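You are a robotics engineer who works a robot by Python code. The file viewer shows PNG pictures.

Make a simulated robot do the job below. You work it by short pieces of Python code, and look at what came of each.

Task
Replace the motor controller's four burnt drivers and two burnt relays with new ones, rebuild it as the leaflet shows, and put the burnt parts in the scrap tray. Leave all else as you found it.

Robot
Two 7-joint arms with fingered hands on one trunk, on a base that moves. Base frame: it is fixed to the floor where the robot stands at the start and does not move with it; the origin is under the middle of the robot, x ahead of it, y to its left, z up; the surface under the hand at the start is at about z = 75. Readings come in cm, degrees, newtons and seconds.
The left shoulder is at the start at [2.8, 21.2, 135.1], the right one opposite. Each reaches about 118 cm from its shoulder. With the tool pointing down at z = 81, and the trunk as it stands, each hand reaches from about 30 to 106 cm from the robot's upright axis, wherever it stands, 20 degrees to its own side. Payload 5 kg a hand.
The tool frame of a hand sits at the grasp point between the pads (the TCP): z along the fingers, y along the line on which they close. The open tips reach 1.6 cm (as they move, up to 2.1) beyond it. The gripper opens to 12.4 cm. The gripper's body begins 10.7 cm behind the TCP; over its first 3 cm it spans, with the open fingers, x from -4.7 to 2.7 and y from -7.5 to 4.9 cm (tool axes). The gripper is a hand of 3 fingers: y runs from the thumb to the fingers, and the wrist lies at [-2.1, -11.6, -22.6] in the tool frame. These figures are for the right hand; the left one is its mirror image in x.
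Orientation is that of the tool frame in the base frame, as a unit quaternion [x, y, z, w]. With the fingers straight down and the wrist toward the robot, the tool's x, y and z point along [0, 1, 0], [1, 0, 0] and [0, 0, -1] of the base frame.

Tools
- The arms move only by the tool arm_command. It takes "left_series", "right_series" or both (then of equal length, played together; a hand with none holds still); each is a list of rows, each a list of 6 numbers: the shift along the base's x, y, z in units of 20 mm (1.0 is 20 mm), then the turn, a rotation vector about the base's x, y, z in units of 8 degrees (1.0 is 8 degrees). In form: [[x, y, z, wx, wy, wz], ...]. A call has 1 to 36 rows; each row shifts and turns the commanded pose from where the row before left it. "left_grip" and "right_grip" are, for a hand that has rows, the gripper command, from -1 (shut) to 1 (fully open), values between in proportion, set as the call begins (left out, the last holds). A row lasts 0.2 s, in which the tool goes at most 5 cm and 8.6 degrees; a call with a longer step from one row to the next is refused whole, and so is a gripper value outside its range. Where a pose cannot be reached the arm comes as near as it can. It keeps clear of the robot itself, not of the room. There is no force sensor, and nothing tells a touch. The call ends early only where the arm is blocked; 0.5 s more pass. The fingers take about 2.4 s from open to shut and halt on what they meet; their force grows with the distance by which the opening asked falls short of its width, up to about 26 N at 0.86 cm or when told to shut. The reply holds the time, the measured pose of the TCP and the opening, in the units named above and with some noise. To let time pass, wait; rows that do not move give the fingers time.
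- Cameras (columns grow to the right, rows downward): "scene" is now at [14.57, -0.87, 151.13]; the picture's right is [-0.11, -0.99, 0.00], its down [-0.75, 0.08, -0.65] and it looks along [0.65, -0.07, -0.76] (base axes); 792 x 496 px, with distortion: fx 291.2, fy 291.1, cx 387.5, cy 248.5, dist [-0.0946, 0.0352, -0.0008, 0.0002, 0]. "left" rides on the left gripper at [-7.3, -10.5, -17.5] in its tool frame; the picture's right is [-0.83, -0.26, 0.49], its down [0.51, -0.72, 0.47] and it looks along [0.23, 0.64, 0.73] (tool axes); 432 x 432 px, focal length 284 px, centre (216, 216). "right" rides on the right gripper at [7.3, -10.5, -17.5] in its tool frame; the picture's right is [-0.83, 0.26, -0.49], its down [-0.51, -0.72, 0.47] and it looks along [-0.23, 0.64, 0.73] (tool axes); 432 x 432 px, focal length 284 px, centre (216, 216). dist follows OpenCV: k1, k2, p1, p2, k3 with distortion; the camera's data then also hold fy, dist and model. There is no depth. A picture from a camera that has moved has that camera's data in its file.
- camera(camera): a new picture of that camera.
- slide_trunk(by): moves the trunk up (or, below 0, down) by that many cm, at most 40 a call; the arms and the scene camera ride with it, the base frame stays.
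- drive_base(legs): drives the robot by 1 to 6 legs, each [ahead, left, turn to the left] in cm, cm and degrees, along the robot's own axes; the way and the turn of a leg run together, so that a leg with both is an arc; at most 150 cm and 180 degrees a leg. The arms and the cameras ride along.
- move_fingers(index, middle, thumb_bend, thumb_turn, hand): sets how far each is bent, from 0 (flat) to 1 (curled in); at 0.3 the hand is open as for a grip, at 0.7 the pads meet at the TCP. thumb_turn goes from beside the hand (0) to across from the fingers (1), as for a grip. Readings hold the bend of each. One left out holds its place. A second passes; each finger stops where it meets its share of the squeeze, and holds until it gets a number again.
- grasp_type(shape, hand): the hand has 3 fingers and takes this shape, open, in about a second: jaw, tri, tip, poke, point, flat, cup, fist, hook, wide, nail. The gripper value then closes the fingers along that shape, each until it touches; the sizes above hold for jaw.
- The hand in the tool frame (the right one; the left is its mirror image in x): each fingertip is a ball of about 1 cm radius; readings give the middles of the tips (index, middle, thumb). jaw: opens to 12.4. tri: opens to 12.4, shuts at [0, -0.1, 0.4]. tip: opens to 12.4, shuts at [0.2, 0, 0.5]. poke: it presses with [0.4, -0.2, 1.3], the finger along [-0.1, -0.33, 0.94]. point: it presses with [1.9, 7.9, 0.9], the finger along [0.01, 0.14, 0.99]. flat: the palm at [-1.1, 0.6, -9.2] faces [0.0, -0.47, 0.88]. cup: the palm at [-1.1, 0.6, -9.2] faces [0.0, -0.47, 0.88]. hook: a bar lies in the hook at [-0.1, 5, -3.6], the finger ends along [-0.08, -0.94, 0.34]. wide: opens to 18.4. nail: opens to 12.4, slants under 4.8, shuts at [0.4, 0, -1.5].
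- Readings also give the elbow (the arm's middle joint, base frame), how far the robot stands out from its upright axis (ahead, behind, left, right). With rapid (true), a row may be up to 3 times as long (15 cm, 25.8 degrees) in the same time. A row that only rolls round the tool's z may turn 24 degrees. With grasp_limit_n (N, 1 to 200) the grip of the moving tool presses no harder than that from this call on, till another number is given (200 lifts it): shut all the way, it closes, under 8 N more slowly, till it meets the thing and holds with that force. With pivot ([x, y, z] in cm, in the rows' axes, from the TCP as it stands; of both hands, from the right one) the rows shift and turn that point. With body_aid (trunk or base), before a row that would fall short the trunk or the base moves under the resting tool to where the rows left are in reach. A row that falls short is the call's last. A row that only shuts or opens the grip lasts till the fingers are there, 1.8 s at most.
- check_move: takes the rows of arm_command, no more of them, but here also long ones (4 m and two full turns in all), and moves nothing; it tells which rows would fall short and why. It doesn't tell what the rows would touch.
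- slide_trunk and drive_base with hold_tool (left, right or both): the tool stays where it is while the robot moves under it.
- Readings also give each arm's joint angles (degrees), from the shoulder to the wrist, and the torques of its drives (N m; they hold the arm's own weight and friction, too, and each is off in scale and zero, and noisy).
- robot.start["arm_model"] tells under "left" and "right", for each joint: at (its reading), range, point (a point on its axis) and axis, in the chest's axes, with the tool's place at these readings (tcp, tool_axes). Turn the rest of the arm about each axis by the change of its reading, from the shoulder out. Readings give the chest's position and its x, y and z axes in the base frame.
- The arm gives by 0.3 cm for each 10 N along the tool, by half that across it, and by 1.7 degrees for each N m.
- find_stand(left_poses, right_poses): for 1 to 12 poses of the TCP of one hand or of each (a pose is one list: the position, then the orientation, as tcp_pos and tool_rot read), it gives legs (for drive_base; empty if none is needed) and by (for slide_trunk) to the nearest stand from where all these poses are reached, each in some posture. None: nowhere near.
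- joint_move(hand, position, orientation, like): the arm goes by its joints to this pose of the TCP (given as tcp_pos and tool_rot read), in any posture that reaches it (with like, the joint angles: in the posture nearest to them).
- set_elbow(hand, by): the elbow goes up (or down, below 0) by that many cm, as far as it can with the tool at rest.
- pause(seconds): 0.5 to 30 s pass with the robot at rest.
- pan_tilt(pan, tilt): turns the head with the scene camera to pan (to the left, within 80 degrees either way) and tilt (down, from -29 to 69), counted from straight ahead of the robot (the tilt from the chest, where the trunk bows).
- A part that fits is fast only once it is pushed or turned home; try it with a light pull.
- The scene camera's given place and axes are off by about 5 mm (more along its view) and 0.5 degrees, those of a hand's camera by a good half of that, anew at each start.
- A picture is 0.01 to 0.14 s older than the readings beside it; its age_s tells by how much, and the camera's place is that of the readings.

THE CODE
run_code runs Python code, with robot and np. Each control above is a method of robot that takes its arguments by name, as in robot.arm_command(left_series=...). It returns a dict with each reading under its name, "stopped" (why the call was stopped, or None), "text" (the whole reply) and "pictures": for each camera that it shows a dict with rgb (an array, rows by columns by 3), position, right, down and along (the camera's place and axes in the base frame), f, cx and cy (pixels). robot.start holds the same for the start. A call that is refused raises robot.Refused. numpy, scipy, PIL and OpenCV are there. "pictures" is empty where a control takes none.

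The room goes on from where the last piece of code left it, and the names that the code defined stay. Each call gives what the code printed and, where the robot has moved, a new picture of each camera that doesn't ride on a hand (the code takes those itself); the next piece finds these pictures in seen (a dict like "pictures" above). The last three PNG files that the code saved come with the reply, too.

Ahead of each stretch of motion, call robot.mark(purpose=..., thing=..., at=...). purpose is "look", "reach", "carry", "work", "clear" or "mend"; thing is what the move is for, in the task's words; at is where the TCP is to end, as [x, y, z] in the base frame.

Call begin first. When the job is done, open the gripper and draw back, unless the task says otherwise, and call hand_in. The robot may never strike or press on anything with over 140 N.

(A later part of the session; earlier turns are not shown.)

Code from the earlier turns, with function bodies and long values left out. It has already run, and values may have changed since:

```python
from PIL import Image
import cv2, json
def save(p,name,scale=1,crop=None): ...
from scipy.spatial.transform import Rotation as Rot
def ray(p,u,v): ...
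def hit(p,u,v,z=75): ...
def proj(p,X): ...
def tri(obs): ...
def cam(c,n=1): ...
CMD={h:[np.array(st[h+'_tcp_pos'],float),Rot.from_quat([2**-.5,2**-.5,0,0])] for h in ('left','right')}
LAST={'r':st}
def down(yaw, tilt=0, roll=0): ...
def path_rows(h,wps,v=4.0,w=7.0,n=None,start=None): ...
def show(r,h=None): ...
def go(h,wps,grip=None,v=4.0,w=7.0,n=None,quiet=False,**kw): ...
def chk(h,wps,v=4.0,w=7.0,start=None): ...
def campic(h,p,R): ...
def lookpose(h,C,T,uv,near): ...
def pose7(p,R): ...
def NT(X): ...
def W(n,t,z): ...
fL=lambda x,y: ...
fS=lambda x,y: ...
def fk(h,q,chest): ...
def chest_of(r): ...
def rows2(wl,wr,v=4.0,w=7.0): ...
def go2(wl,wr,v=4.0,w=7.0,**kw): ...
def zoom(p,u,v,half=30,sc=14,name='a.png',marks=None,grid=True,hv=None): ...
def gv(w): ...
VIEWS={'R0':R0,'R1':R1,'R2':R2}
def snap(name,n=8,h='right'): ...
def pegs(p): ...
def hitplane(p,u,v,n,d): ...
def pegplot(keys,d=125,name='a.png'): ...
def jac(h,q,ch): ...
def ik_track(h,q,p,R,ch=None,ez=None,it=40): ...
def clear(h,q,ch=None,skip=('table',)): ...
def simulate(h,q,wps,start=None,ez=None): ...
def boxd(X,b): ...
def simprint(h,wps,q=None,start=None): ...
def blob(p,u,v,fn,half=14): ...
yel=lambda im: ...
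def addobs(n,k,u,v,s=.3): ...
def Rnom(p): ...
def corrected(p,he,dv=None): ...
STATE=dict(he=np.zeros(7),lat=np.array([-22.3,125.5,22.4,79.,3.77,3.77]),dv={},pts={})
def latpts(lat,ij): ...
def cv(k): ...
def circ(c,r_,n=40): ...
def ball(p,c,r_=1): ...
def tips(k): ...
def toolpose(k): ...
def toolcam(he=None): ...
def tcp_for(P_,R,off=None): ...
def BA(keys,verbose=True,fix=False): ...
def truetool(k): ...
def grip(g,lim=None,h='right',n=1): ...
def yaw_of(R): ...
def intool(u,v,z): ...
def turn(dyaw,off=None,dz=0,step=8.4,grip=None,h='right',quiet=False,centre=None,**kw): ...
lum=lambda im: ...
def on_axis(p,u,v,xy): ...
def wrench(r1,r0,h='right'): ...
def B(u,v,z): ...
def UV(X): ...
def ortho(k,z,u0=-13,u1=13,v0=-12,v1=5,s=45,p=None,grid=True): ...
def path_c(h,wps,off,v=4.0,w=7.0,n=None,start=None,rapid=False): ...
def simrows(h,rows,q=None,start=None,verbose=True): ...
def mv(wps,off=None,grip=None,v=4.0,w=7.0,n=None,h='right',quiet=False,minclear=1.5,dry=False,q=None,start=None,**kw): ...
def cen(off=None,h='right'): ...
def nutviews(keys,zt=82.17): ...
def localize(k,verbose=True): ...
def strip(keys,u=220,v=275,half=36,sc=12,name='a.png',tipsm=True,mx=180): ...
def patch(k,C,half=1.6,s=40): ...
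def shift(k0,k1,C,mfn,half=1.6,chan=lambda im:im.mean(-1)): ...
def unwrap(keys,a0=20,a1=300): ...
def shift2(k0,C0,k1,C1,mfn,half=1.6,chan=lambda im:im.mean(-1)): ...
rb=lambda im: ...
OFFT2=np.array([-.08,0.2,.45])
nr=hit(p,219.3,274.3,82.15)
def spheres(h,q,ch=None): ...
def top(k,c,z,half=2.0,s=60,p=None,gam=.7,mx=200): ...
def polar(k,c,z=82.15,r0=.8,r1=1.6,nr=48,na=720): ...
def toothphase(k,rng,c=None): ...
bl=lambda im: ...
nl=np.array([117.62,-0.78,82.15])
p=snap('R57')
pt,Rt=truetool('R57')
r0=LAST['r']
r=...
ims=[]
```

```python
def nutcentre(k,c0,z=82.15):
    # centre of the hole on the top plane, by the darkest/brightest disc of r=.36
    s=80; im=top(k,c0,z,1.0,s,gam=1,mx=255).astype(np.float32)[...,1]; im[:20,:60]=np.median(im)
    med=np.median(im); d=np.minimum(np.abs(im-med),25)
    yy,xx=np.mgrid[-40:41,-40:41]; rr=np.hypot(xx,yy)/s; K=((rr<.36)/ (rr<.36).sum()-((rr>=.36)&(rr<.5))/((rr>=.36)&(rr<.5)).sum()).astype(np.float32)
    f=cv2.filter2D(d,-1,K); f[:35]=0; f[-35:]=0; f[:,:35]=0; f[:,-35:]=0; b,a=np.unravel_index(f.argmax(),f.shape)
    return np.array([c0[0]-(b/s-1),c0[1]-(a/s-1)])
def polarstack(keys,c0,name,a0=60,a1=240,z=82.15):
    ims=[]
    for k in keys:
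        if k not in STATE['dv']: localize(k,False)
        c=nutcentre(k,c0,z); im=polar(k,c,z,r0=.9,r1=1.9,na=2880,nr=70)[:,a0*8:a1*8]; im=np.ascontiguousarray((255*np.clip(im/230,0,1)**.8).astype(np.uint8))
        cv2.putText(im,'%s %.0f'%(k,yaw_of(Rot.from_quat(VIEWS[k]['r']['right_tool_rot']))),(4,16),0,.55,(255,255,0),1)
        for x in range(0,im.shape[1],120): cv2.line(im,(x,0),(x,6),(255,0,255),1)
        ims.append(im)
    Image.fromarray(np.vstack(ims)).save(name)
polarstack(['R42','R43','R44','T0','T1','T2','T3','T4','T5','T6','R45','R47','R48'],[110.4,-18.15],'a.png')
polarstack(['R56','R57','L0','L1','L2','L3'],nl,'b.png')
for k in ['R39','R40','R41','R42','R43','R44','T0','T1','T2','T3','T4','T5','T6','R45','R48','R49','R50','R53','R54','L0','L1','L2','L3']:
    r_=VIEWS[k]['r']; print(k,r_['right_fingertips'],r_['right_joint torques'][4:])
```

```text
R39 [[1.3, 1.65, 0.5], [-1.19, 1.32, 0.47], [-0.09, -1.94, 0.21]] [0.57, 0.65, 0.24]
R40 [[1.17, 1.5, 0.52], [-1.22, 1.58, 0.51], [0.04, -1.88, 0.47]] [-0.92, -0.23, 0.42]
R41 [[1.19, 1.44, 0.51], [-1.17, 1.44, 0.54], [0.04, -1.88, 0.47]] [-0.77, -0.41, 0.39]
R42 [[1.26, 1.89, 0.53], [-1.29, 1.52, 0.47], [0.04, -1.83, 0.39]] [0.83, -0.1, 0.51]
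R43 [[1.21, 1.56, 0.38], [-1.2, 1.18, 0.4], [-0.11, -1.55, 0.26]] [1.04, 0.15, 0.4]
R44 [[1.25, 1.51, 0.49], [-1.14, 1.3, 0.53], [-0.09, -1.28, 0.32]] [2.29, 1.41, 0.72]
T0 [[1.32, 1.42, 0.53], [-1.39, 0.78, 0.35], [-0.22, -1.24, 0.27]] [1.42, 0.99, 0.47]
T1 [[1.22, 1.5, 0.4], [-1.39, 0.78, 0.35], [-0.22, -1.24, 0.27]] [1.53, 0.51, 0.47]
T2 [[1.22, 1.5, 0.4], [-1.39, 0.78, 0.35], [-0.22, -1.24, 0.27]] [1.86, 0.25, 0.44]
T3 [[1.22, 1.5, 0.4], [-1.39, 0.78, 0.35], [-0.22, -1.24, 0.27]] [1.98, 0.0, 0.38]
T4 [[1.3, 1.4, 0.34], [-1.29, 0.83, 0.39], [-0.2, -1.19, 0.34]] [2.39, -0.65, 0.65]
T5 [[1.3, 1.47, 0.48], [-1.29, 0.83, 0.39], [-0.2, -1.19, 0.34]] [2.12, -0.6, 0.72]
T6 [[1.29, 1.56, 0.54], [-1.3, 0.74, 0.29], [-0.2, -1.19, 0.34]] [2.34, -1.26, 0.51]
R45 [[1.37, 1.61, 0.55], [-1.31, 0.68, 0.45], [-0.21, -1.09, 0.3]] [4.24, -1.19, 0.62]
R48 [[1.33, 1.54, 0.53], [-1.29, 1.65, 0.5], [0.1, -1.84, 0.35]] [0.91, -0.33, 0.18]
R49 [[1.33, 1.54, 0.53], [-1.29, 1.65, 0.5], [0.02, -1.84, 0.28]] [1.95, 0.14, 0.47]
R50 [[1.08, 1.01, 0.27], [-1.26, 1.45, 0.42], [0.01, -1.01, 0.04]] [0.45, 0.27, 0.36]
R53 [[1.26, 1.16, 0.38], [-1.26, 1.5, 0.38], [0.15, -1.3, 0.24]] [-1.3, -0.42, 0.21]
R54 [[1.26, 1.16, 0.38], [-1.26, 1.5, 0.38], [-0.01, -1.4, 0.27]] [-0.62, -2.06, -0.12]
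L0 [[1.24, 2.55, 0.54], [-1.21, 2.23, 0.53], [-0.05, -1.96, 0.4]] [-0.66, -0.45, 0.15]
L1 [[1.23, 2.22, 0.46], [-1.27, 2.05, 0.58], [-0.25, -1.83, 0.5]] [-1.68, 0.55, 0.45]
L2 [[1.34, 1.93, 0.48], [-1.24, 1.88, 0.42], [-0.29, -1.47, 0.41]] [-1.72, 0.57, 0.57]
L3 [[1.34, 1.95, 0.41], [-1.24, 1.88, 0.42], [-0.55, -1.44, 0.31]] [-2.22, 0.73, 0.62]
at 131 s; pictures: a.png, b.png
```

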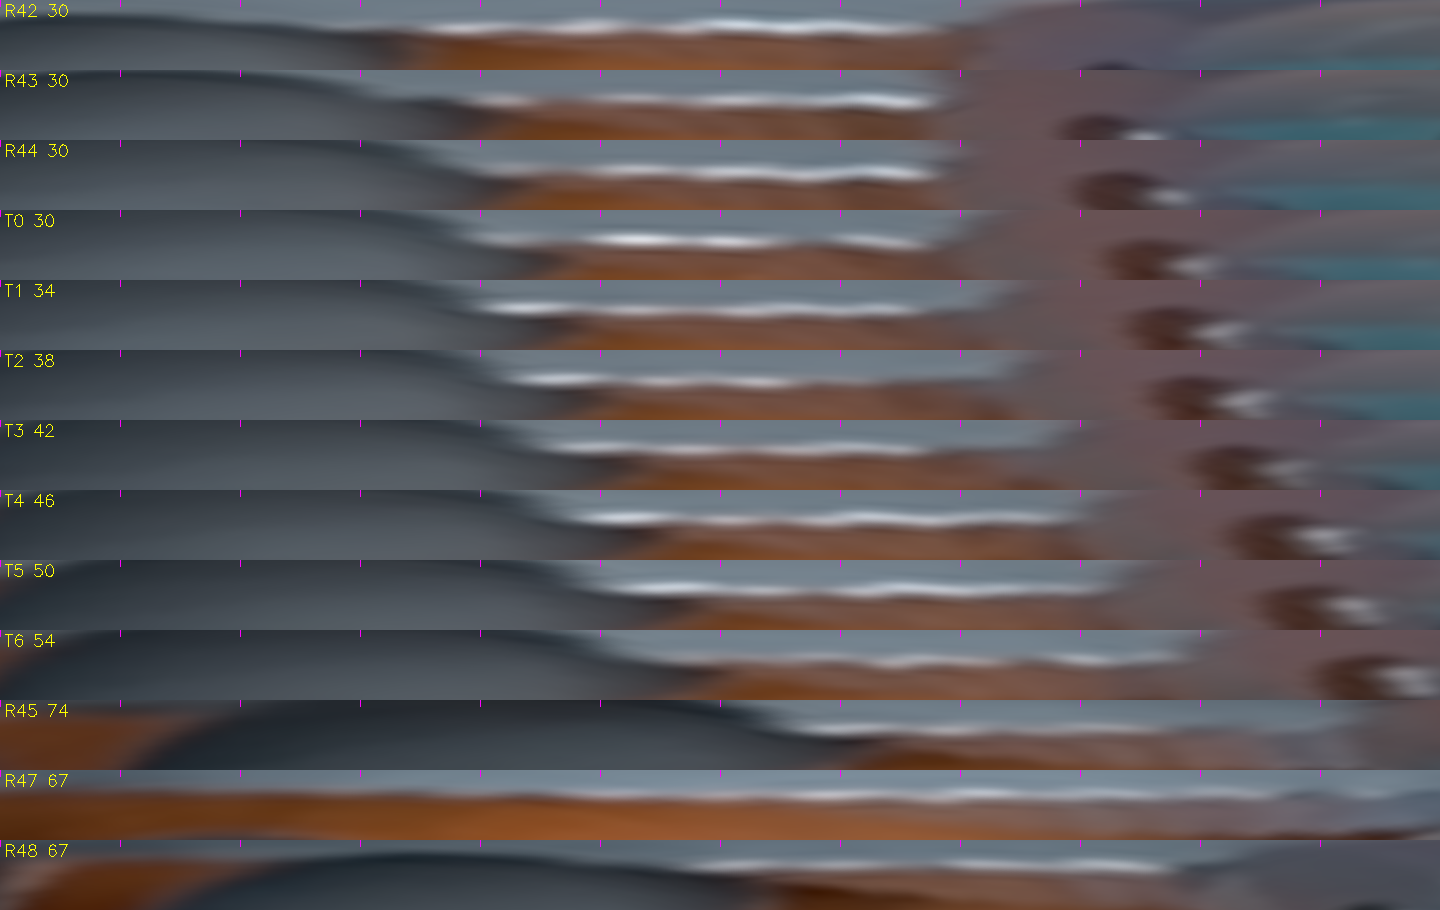

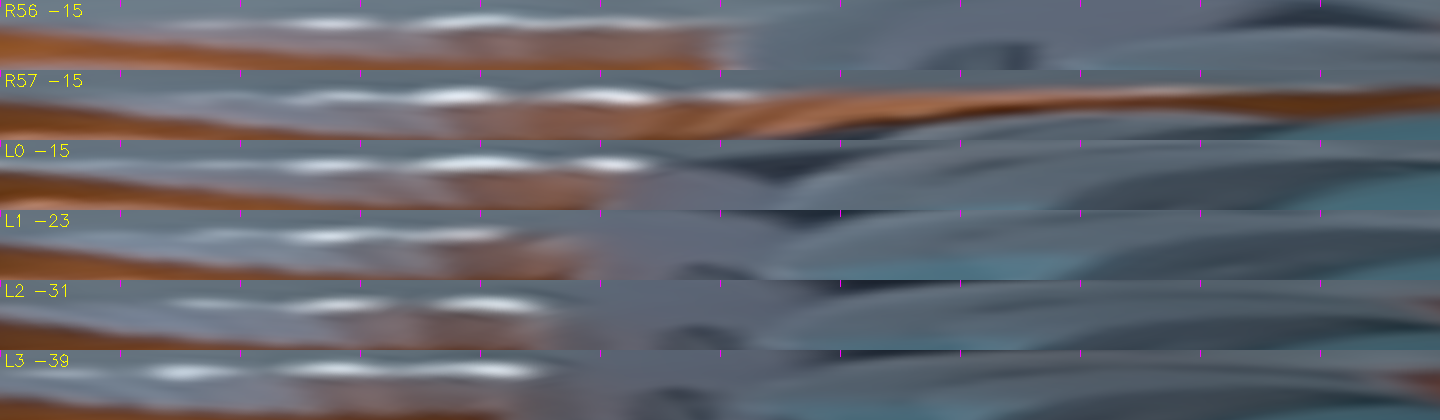

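```python
OFFT3=np.array([-.08,.32,.45])
r=turn(8,OFFT3,centre=[117.58,-.80,81.8],grip=-1,grasp_limit_n=26); snap('L4'); print(wrench(r,r0)[0])
for i in (5,6,7,8):
    r=turn(6,OFFT3); snap('L%d'%i); print(wrench(r,r0)[0])
polarstack(['R57','L3','L4','L5','L6','L7','L8'],nl,'b.png')
Image.fromarray(np.hstack([top(k,nl,82.15,2.2,70) for k in ['L4','L5','L6','L7','L8']])).save('a.png')
```

```text
right t 132.3 tcp [117.19, -0.62, 82.31] err [-0.16 -0.05  0.06] [0.  0.4 0.2] w 1.27 elbow [68.2, -18.31, 109.77] q [63.2, 34.1, -59.9, 75.7, 23.1, -72.3, 71.4]
   tips [1.31, 1.99, 0.43] [-0.14, -1.46, 0.4] tq [35.31, 9.67, 16.54, 5.37, -1.76, 1.13, 0.55]
[13.19  1.16 -4.78 -1.04  0.49 -0.46]
right t 132.8 tcp [117.12, -0.69, 82.38] err [-0.2  -0.1   0.13] [ 0.3  0.4 -0.2] w 1.3 elbow [67.55, -19.22, 110.19] q [63.1, 35.5, -60.1, 76.5, 25.2, -68.7, 66.3]
   tips [1.26, 2.11, 0.48] [0.03, -1.44, 0.46] tq [35.23, 9.59, 17.28, 6.28, -1.59, 1.51, 0.47]
[10.36  0.53 -3.47 -0.48 -0.15  0.04]
right t 133.4 tcp [117.13, -0.74, 82.47] err [-0.17 -0.12  0.22] [ 0.1  0.1 -0.5] w 1.29 elbow [67.5, -20.62, 110.54] q [63.7, 37.1, -61.5, 77.1, 27.7, -64.5, 61.5]
   tips [1.25, 2.13, 0.47] [0.14, -1.46, 0.46] tq [35.34, 6.8, 16.19, 7.22, -1.09, 2.14, 0.43]
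[12.23  3.31 -4.99 -0.41 -0.02  0.21]
right t 134.1 tcp [117.08, -0.93, 82.38] err [-0.21 -0.28  0.13] [ 0.3  0.2 -0.8] w 1.32 elbow [66.83, -21.46, 110.84] q [63.8, 38.2, -61.7, 77.2, 30.6, -60.9, 55.7]
   tips [1.17, 2.24, 0.51] [0.32, -1.46, 0.36] tq [34.72, 5.6, 16.68, 8.8, -0.46, 2.45, 0.39]
[ 8.68  3.96 -3.44  0.12 -0.4   0.6 ]
right t 134.8 tcp [117.12, -0.96, 82.37] err [-0.15 -0.28  0.12] [ 0.   0.3 -0.9] w 1.4 elbow [66.77, -22.15, 111.46] q [64.1, 39.0, -62.2, 76.9, 34.0, -57.4, 49.1]
   tips [1.4, 2.25, 0.48] [0.32, -1.46, 0.36] tq [34.99, 6.47, 16.78, 7.49, -0.36, 2.37, 0.31]
[12.04  2.43 -4.58  0.53  0.35  0.86]
at 135 s; pictures: scene, b.png, a.png
```

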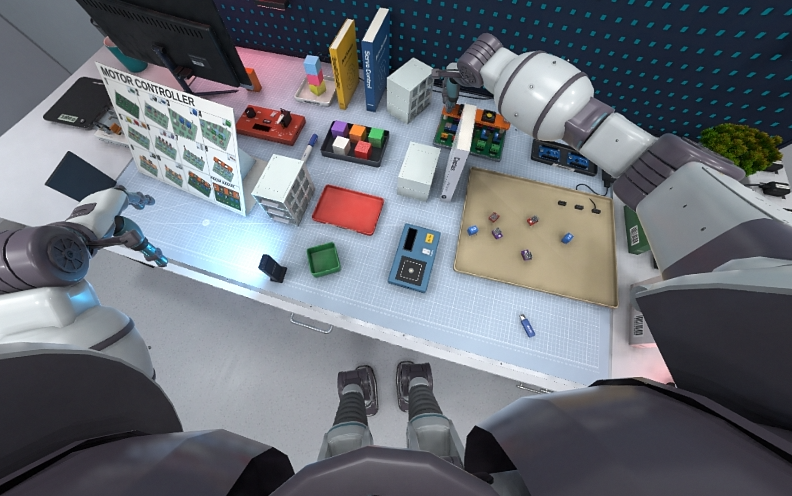

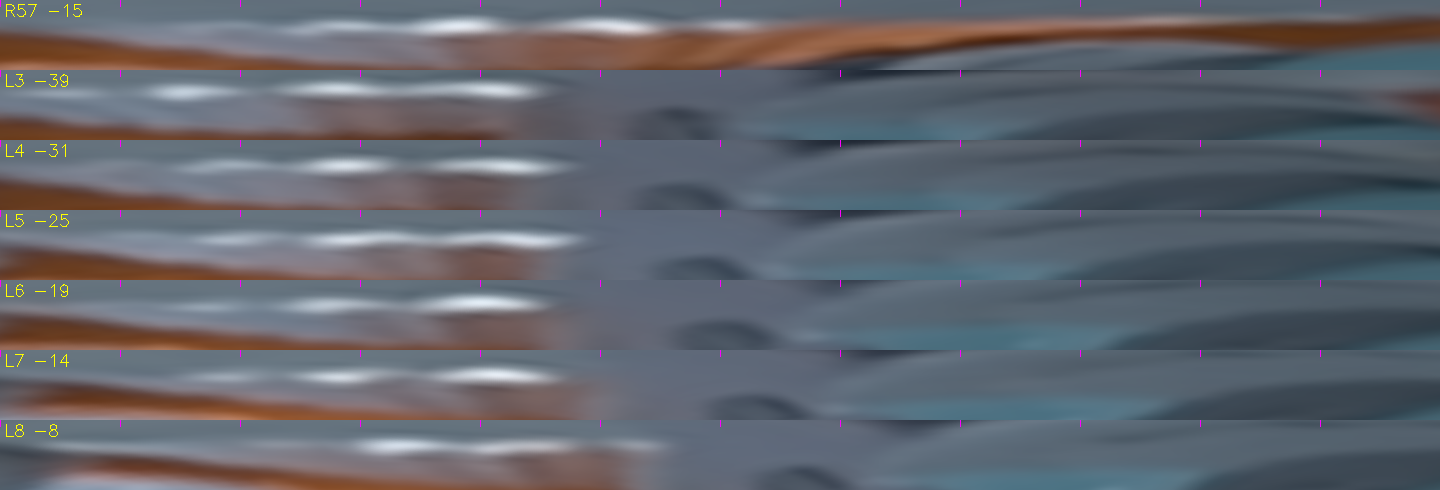

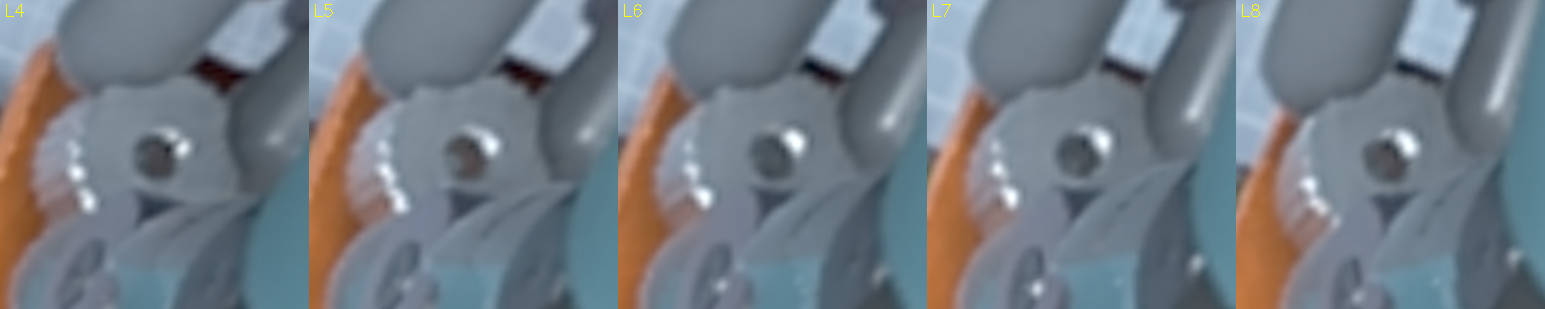

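```python
r=turn(6,OFFT3,centre=[117.45,-.93,81.8]); snap('L9'); print(wrench(r,r0)[0])
for i in (10,11,12):
    r=turn(6,OFFT3); snap('L%d'%i); print(wrench(r,r0)[0])
polarstack(['R57','L7','L8','L9','L10','L11','L12'],nl,'b.png')
Image.fromarray(np.hstack([top(k,nl,82.15,2.2,70) for k in ['L8','L9','L10','L11','L12']])).save('a.png')
```

```text
right t 135.5 tcp [116.96, -1.02, 82.27] err [-0.17 -0.18  0.02] [ 0.2  0.3 -0.6] w 1.42 elbow [66.77, -22.49, 112.19] q [64.5, 40.1, -62.7, 76.5, 38.4, -53.6, 41.7]
   tips [1.4, 2.25, 0.48] [0.21, -1.32, 0.4] tq [31.93, 7.35, 16.02, 7.06, -0.19, 1.43, 0.29]
[ 7.95  1.75 -5.36  0.42  0.12  0.63]
right t 136.2 tcp [117.0, -1.01, 82.27] err [-0.12 -0.13  0.02] [ 0.1 -0.1 -0.8] w 1.5 elbow [66.61, -22.86, 112.81] q [65.4, 40.8, -64.6, 75.5, 43.2, -49.5, 34.6]
   tips [1.24, 2.03, 0.4] [-0.2, -1.36, 0.28] tq [33.9, 9.46, 16.79, 6.31, -0.27, 1.49, 0.24]
[ 8.94 -0.89 -3.81  1.    0.39  1.01]
right t 136.7 tcp [117.0, -1.03, 82.25] err [-0.12 -0.12  0.  ] [ 0.   0.4 -0.4] w 1.5 elbow [66.62, -23.28, 113.16] q [66.2, 41.3, -65.3, 74.2, 49.4, -46.9, 25.3]
   tips [1.24, 2.03, 0.4] [-0.3, -1.29, 0.27] tq [32.78, 10.43, 15.59, 6.31, -0.11, 0.91, 0.25]
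[ 5.48 -1.43 -3.66  0.98  0.18  0.85]
right t 137.3 tcp [117.2, -1.01, 82.4] err [ 0.08 -0.06  0.15] [-0.1  0.1 -0.4] w 1.46 elbow [66.66, -23.46, 113.73] q [66.8, 41.6, -65.9, 72.9, 55.6, -44.6, 15.5]
   tips [1.3, 2.04, 0.44] [-0.51, -1.31, 0.29] tq [33.49, 10.51, 15.96, 5.31, 0.18, 0.76, 0.19]
[10.34 -2.71 -4.36  1.55  1.51  1.53]
at 137 s; pictures: scene, b.png, a.png
```

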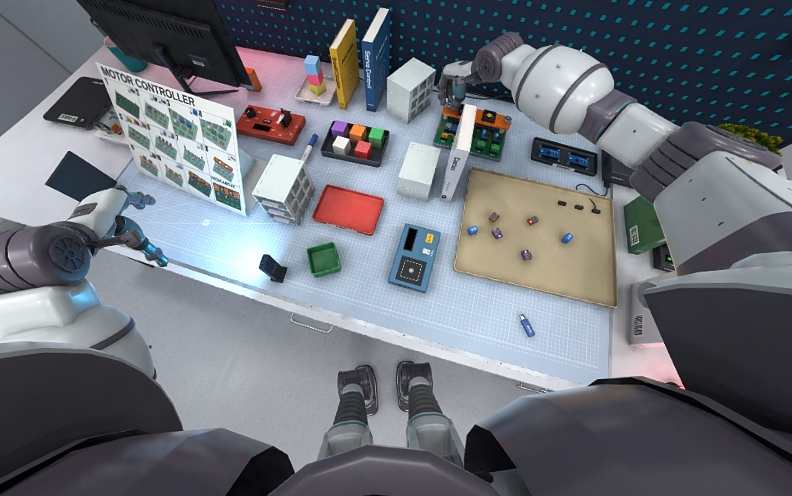

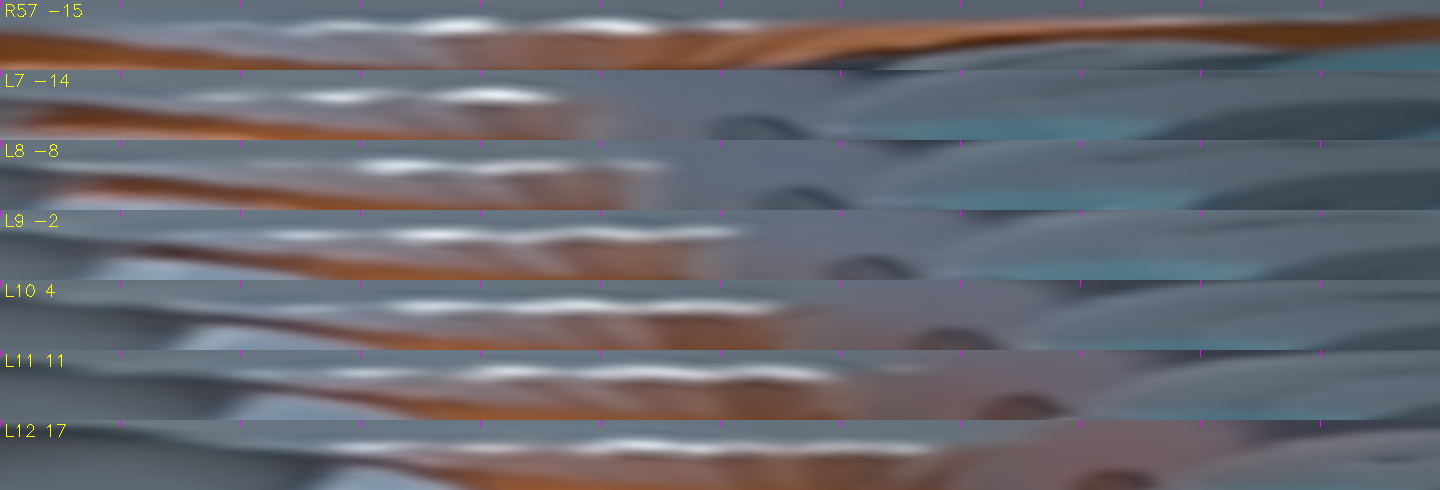

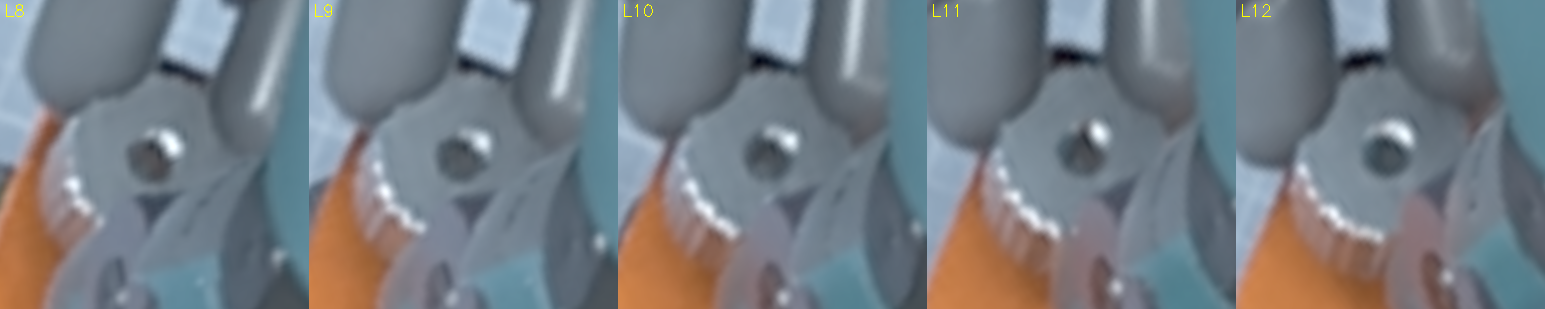

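```python
polarstack(['R22','R23','R24','R25','R26','R27','R28','R29','R30','R35','R36','R37'],[110.45,-18.05],'a.png',40,220)
for k in ['R6','R7','R8','R12','R13','R14','R15','R16','R20','R21','R23','R24','R25','R26','R27','R28','R29','R32','R33','R35','R36']:
    V=VIEWS[k]; r_=V['r']; print(k,r_['right_fingertips'],'yaw lag',round(yaw_of(Rot.from_quat(r_['right_tool_rot']))-yaw_of(V['cmd'][1]),2))
for k in ['R39','R40','R41','R42','R43','R44','T0','T1','T2','T3','T4','T5','T6','R45','R48','R49','R50','R53','R54']:
    V=VIEWS[k]; r_=V['r']; print(k,round(yaw_of(Rot.from_quat(r_['right_tool_rot']))-yaw_of(V['cmd'][1]),2),end='; ')
```

```text
R6 [[0.48, 1.83, -1.5], [-1.29, -0.53, -6.03], [0.29, -1.95, -1.78]] yaw lag 0.13
R7 [[0.48, 1.83, -1.5], [-1.32, -0.26, -7.14], [0.65, -2.0, -1.69]] yaw lag -0.2
R8 [[0.53, 1.82, -1.44], [-1.32, -0.26, -7.14], [0.99, -1.9, -1.61]] yaw lag -0.4
R12 [[0.43, 2.15, -1.45], [-1.3, -0.41, -6.46], [0.41, -1.91, -1.66]] yaw lag 0.21
R13 [[0.45, 2.23, -1.44], [-1.25, -0.44, -5.62], [0.17, -2.11, -1.78]] yaw lag -0.02
R14 [[0.63, 1.65, -1.56], [-1.21, -0.46, -6.36], [0.24, -1.71, -1.8]] yaw lag 0.19
R15 [[0.62, 1.84, -1.51], [-1.24, -0.33, -7.03], [0.24, -1.71, -1.8]] yaw lag 0.04
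R16 [[0.63, 1.45, -1.54], [-1.18, -0.26, -7.02], [0.51, -1.25, -1.81]] yaw lag 0.06
R20 [[1.15, 2.27, 0.53], [-1.27, 1.55, 0.64], [0.05, -1.73, 0.39]] yaw lag 0.01
R21 [[1.29, 1.91, 0.37], [-1.47, -0.03, 0.11], [-0.12, -1.17, 0.24]] yaw lag -0.21
R23 [[1.23, 1.85, 0.44], [-1.37, 1.34, 0.3], [0.06, -1.62, 0.15]] yaw lag 0.16
R24 [[1.23, 1.85, 0.44], [-1.27, 1.42, 0.48], [-0.02, -1.37, 0.24]] yaw lag 0.15
R25 [[1.26, 1.89, 0.49], [-1.32, 1.61, 0.46], [0.03, -1.74, 0.35]] yaw lag -0.17
R26 [[1.3, 1.69, 0.42], [-1.34, 1.29, 0.35], [-0.04, -1.62, 0.42]] yaw lag -0.01
R27 [[1.18, 1.77, 0.43], [-1.28, 1.14, 0.51], [-0.04, -1.74, 0.38]] yaw lag -0.1
R28 [[1.21, 1.64, 0.49], [-1.18, 1.18, 0.51], [-0.04, -1.74, 0.38]] yaw lag 0.32
R29 [[1.21, 1.64, 0.49], [-1.18, 1.25, 0.64], [-0.04, -1.74, 0.38]] yaw lag 0.32
R32 [[1.24, 1.46, 0.37], [-1.31, 1.37, 0.37], [0.05, -1.34, 0.3]] yaw lag 0.39
R33 [[1.19, 1.34, 0.39], [-1.25, 1.45, 0.53], [0.02, -1.32, 0.34]] yaw lag 0.28
R35 [[1.33, 1.75, 0.39], [-1.37, 1.0, 0.18], [-0.05, -1.27, 0.28]] yaw lag 0.28
R36 [[1.11, 1.79, 0.49], [-1.29, 1.51, 0.46], [-0.04, -1.84, 0.43]] yaw lag 0.08
R39 0.28; R40 0.39; R41 0.39; R42 -0.0; R43 -0.0; R44 0.1; T0 -0.1; T1 -0.21; T2 -0.21; T3 -0.05; T4 -0.05; T5 -0.13; T6 0.11; R45 -0.1; R48 0.16; R49 0.32; R50 -0.19; R53 0.08; R54 -0.19;
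at 137 s; pictures: a.png
```

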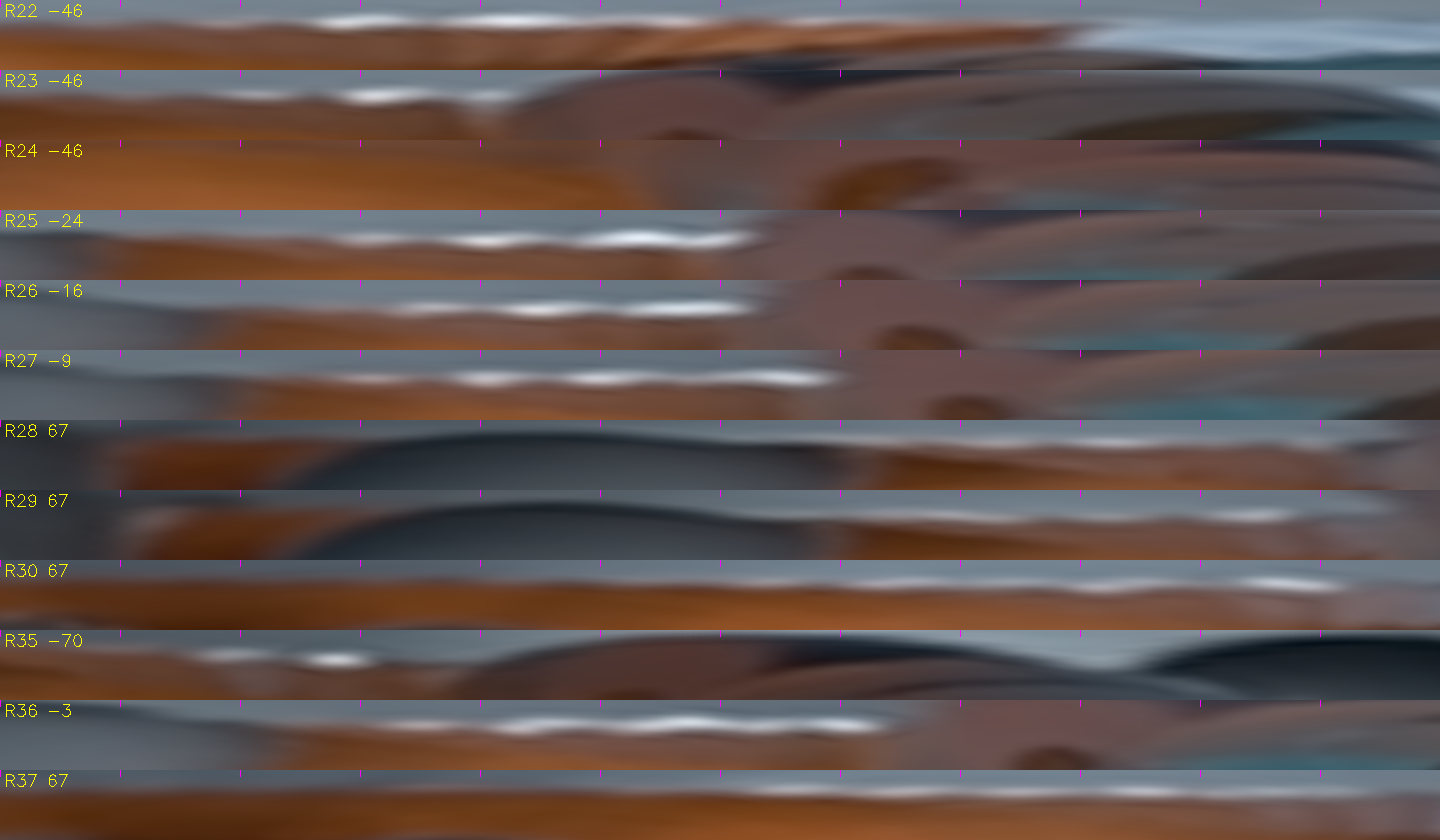

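```python
def orbit_rows(c,z,off,a0,da,rho,n=18,dz=0,h='right',start=None):
    p,R=start or CMD[h]; N=max(1,int(round(abs(da)/360*n))); o=R.apply(off); P=[p]
    for i in range(1,N+1):
        a=np.radians(a0+da*i/N); P.append(np.array([c[0]+rho*np.cos(a),c[1]+rho*np.sin(a),z+dz*i/N])-o)
    P=np.array(P); return np.c_[np.diff(P,axis=0)/2,np.zeros((N,3))],[P[-1],R]
def play(rows,end,h='right',grip=None,minclear=1.2,quiet=False,**kw):
    qe,c_,m_,e_=simrows(h,rows,verbose=not quiet)
    if c_<minclear or m_<2 or e_>.3: simrows(h,rows); raise RuntimeError('path not safe')
    for i in range(0,len(rows),36):
        a={h+'_series':rows[i:i+36].tolist()}
        if grip is not None and i==0: a[h+'_grip']=grip
        r=robot.arm_command(**a,**kw); LAST['r']=r
        if r['stopped']:
            print(r['text']); CMD[h]=[np.array(r[h+'_tcp_pos']),Rot.from_quat(r[h+'_tool_rot'])]; raise RuntimeError('stopped')
    CMD[h]=[end[0],end[1]]
    if not quiet: show(r,h); print('   tips',r[h+'_fingertips'],'tq',r[h+'_joint torques'])
    return r
TH=np.array([0,-4.0,.3])
for y in (-30,-20,-10):
    a0=y+150; P0=np.r_[nl[:2]+2.3*np.array([np.cos(np.radians(a0)),np.sin(np.radians(a0))]),82.0]
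    q,e=mv([(P0,down(y))],off=TH,dry=True)
    rows,e2=orbit_rows(nl,82.0,TH,a0,360,2.05,start=e); simrows('right',rows,q=q,start=e)
```

```text
sim rows 8 min clear (2.4, 'book', 14) at 0 ikerr 0.0 limit margin [103.  55.  81.  68. 112.  46. 103.] end q [ 66.  32. -61.  70.  24. -69.  69.] elbow [ 71.   10.8 110.7]
sim rows 18 min clear (2.0, 'cab2', 18) at 15 ikerr 0.01 limit margin [102.  53.  86.  60. 138.  46. 103.] end q [ 66.  32. -61.  70.  24. -69.  69.] elbow [ 71.1  10.8 110.7]
sim rows 7 min clear (1.9, 'cab2', 18) at 5 ikerr 0.0 limit margin [103.  57.  81.  69. 111.  52. 112.] end q [ 66.  34. -62.  71.  28. -63.  60.] elbow [ 71.    9.3 111.1]
sim rows 18 min clear (1.0, 'cab2', 18) at 14 ikerr 0.01 limit margin [102.  54.  85.  61. 133.  52. 112.] end q [ 66.  34. -62.  71.  28. -63.  60.] elbow [ 71.    9.3 111.2]
sim rows 6 min clear (1.3, 'cab2', 18) at 5 ikerr 0.0 limit margin [103.  59.  81.  70. 111.  58. 122.] end q [ 66.  36. -63.  72.  33. -57.  50.] elbow [ 71.    8.1 111.7]
sim rows 18 min clear (-0.1, 'cab2', 18) at 14 ikerr 0.01 limit margin [101.  55.  84.  60. 127.  58. 122.] end q [ 66.  36. -63.  71.  34. -57.  50.] elbow [ 71.1   8.2 111.8]
at 137 s; pictures: none, as the robot has not moved
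```

```python
y=-35; a0=y+150
P0=np.r_[nl[:2]+2.45*np.array([np.cos(np.radians(a0)),np.sin(np.radians(a0))]),82.0]
q,e=mv([(P0,down(y))],off=TH,dry=True)
rows,e2=orbit_rows(nl,82.0,TH,a0,360,2.05,start=e); print(simrows('right',rows,q=q,start=e)[1])
robot.mark(purpose='work',thing='left knurled nut',at=e[0].round(1).tolist())
r=grip(gv(6.0))
TH=np.array(r['right_fingertips'][2]); print(TH)
```

```text
sim rows 9 min clear (2.3, 'book', 14) at 0 ikerr 0.0 limit margin [103.  54.  81.  68. 111.  43.  98.] end q [ 66.  31. -61.  70.  23. -72.  74.] elbow [ 71.   11.6 110.4]
sim rows 18 min clear (2.3, 'book', 5) at 14 ikerr 0.01 limit margin [102.  52.  86.  60. 140.  43.  98.] end q [ 66.  31. -61.  69.  23. -72.  73.] elbow [ 71.1  11.6 110.5]
2.3
grip 139.2 6.16 [[1.25, 4.12, 0.55], [-1.22, 3.98, 0.45], [-0.06, -4.11, 0.28]] [117.22, -0.97, 82.39] None
[-0.06 -4.11  0.28]
at 139 s; pictures: scene
```

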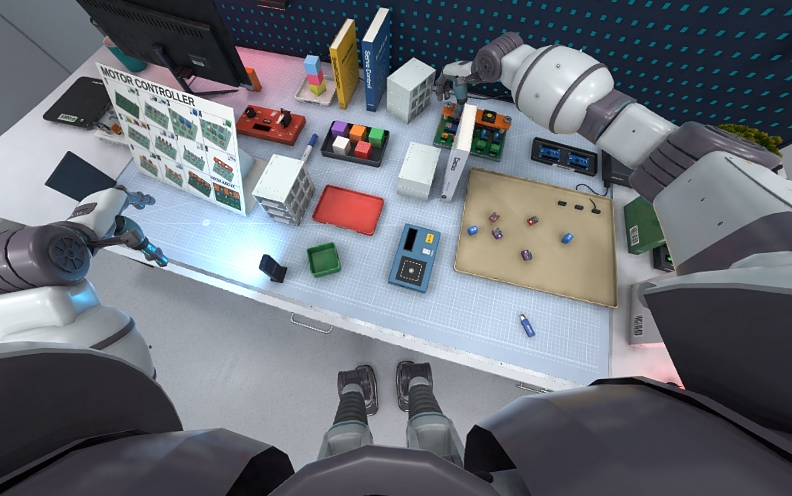

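```python
TH=np.array([-.03,-4.11,.28]); a0=215
def pol(c,a,rho,z): return np.r_[np.array(c[:2])+rho*np.array([np.cos(np.radians(a)),np.sin(np.radians(a))]),z]
r=mv([(pol(nl,a0,2.5,82.0),down(-35))],off=TH)
p=snap('L13'); localize('L13'); pt,Rt=truetool('L13'); tp=pt+Rt.apply(r['right_fingertips'][2]); c=nutcentre('L13',nl); print('thumb',tp,'nut',c,np.linalg.norm(tp[:2]-c))
save(p,'r.png',2)
Image.fromarray(top('L13',nl,82.15,4,100)).save('a.png')
```

```text
sim rows 9 min clear (2.2, 'book', 14) at 0 ikerr 0.0 limit margin [103.  58.  81.  69. 111.  44.  99.] end q [ 65.  35. -60.  71.  24. -71.  73.] elbow [ 70.6   8.8 110.8]
right t 141.4 tcp [119.05, -4.51, 82.29] err [0.09 0.04 0.01] [ 0.3  0.3 -0.3] w 6.08 elbow [68.82, -18.47, 110.54] q [64.4, 34.2, -59.4, 70.9, 23.6, -71.1, 72.0]
   tips [1.26, 3.97, 0.51] [-0.06, -4.11, 0.28] tq [36.02, 10.31, 14.64, 7.02, -0.91, -0.11, 0.31]
L13 pegs 21 rms 0.92 dv [-0.17 -0.19 -0.06  0.06  0.01  0.24] true [118.93  -4.61  82.34] true-cmd [-0.02 -0.06  0.06] [ 0.3   0.41 -0.01]
thumb [115.5312178   -2.29678915  82.09277231] nut [117.545   -0.8175] 2.498722698023971
at 141 s; pictures: scene, r.png, a.png
```

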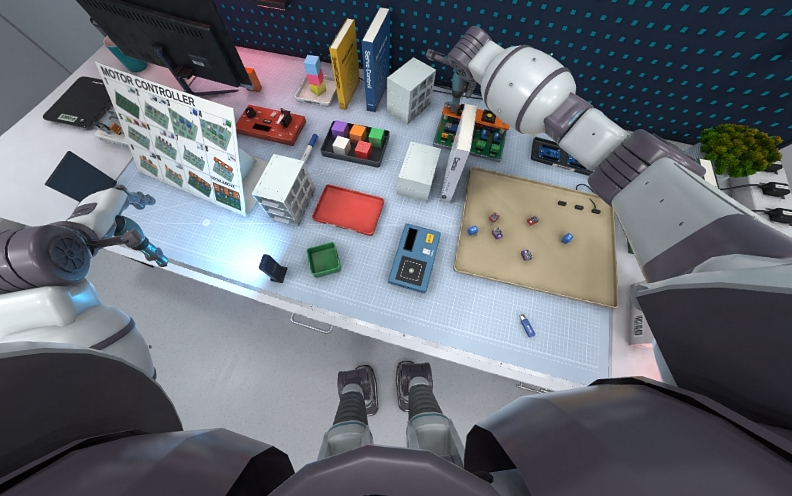

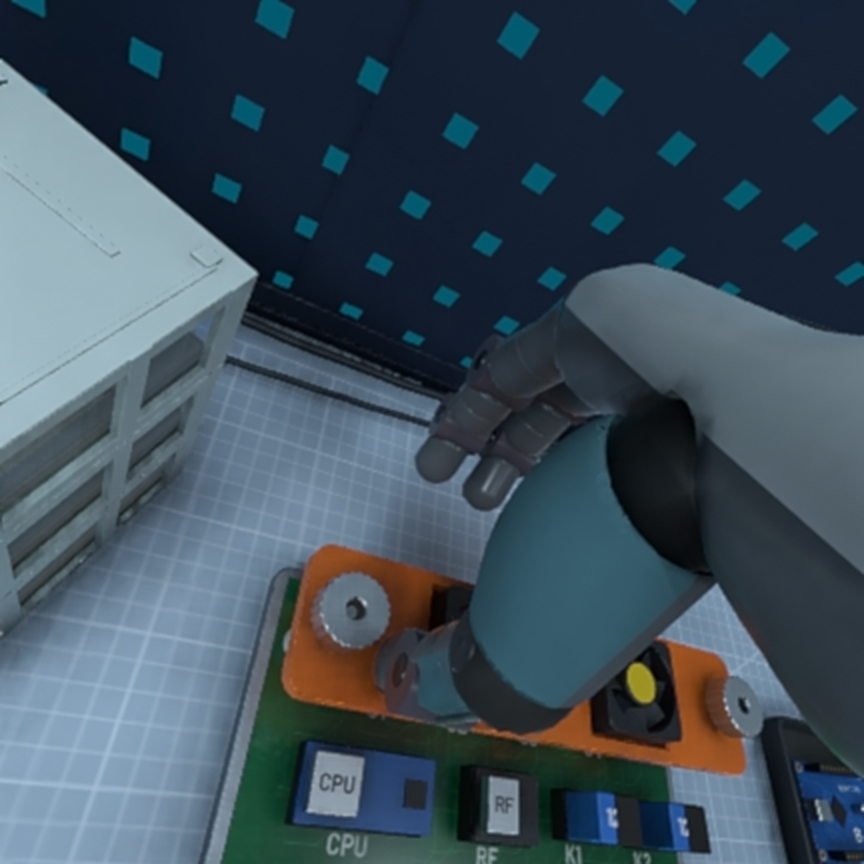

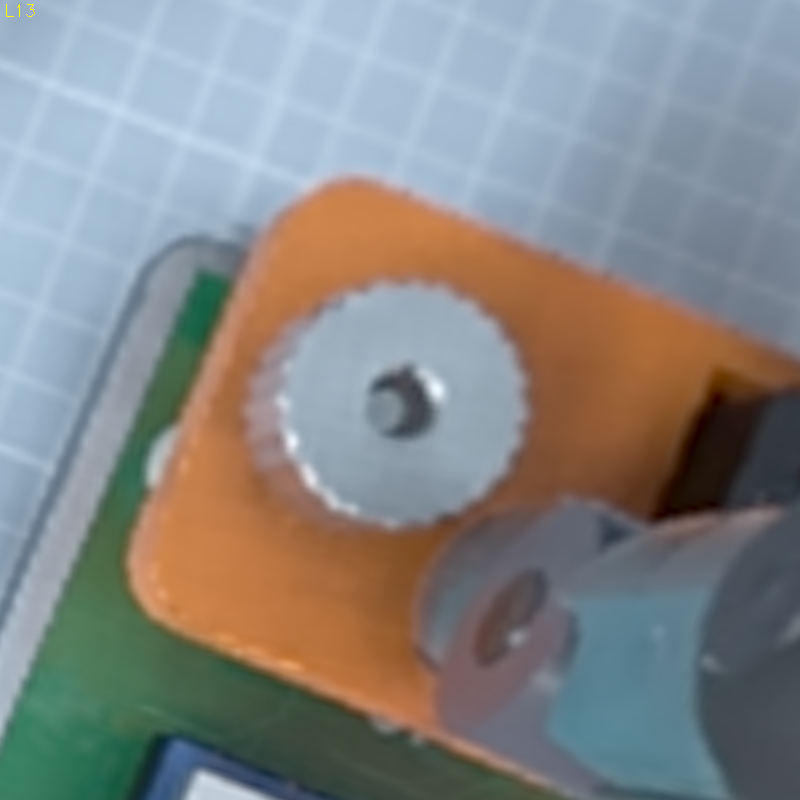

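```python
cL=np.array([117.60,-.78]); rF=LAST['r']
rows,e=orbit_rows(cL,81.93,TH,215,10,2.03); r=play(rows,e); snap('L14')
rows,e=orbit_rows(cL,81.93,TH,225,4,2.03); r=play(rows,e); snap('L15')
print(wrench(r,rF)[0])
polarstack(['L13','L14','L15'],nl,'b.png',0,180)
Image.fromarray(np.hstack([top(k,nl,82.15,2.5,100) for k in ['L13','L14','L15']])).save('a.png')
```

```text
sim rows 1 min clear (3.1, 'book', 4) at 0 ikerr 0.01 limit margin [105.  57.  88.  68. 141.  45. 100.] end q [ 65.  34. -59.  70.  23. -70.  72.] elbow [ 70.7   9.4 110.6]
right t 142.1 tcp [119.5, -4.43, 82.35] err [-0.05  0.12  0.14] [0.1 0.6 0. ] w 6.18 elbow [69.26, -17.95, 110.92] q [64.9, 33.4, -59.3, 69.4, 23.9, -70.7, 71.2]
   tips [[1.26, 3.97, 0.51], [-1.22, 3.98, 0.45], [-0.1, -4.27, 0.34]] tq [35.42, 9.45, 14.26, 7.62, -0.68, 0.26, 0.35]
sim rows 1 min clear (3.2, 'book', 4) at 0 ikerr 0.0 limit margin [105.  57.  88.  67. 141.  45. 101.] end q [ 65.  34. -59.  69.  23. -70.  71.] elbow [ 70.7   9.5 110.6]
right t 142.9 tcp [119.62, -4.62, 82.29] err [-0.03  0.02  0.08] [0.1 0.6 0. ] w 6.18 elbow [69.48, -18.07, 111.13] q [65.5, 33.8, -60.3, 69.4, 24.5, -70.5, 71.5]
   tips [[1.26, 3.97, 0.51], [-1.22, 3.98, 0.45], [0.0, -4.28, 0.38]] tq [33.89, 9.11, 14.95, 6.39, -1.18, 0.36, 0.38]
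[ 2.85  0.51 -3.61 -0.26 -0.27 -0.03]
at 143 s; pictures: scene, b.png, a.png
```

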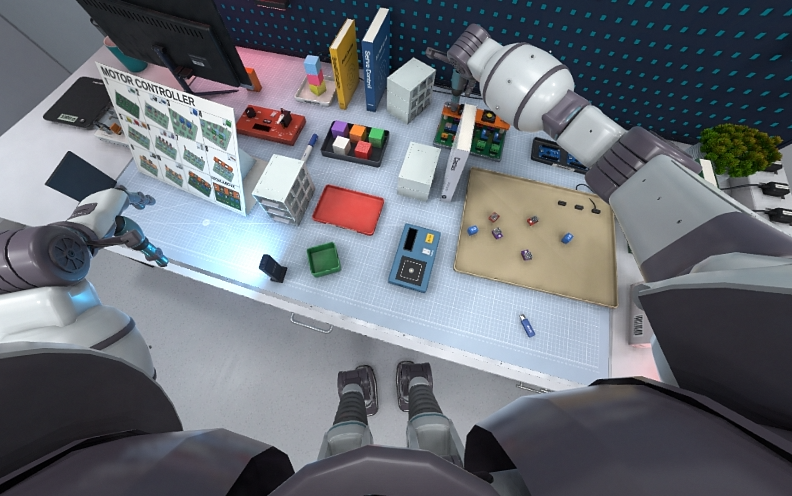

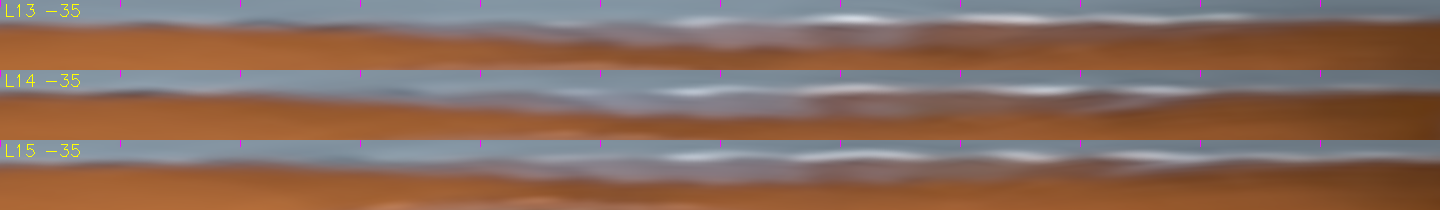

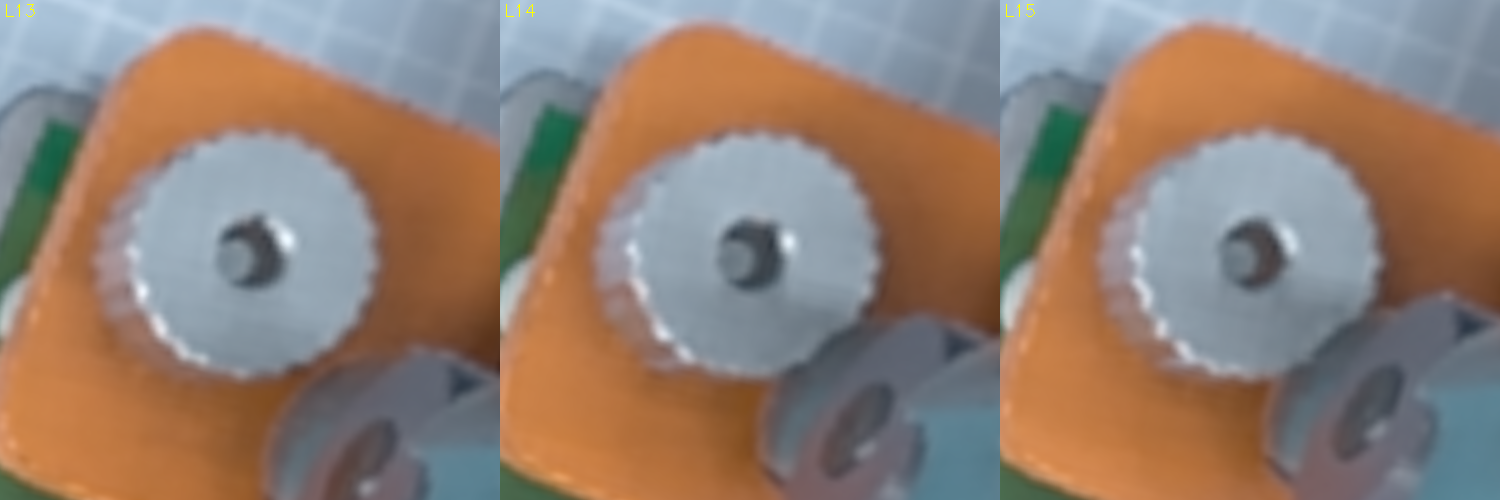

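```python
rows,e=orbit_rows(cL,81.93,TH,229,360,2.03); r=play(rows,e); snap('L16'); localize('L16')
print(wrench(r,rF)[0])
polarstack(['L15','L16'],nl,'b.png',0,180)
Image.fromarray(np.hstack([top(k,nl,82.15,3.5,100) for k in ['L15','L16']])).save('a.png')
```

```text
sim rows 18 min clear (2.2, 'book', 5) at 9 ikerr 0.01 limit margin [102.  52.  86.  60. 140.  43.  98.] end q [ 65.  34. -60.  70.  24. -70.  72.] elbow [ 70.9   9.4 110.9]
right t 147.0 tcp [119.84, -4.61, 82.37] err [0.19 0.03 0.16] [0.1 0.5 0. ] w 6.27 elbow [69.38, -18.1, 110.89] q [65.0, 33.5, -59.6, 69.2, 24.1, -70.5, 71.1]
   tips [[1.26, 3.97, 0.51], [-1.22, 3.98, 0.45], [-0.16, -4.36, 0.34]] tq [37.37, 10.55, 15.37, 6.94, -1.25, 0.22, 0.42]
L16 pegs 20 rms 0.9 dv [-0.1  -0.04  0.05  0.01 -0.02  0.25] true [119.58  -4.68  82.37] true-cmd [-0.08 -0.03  0.16] [0.25 0.62 0.18]
[ 1.88 -0.36  0.4  -0.   -0.05 -0.03]
at 147 s; pictures: scene, b.png, a.png
```

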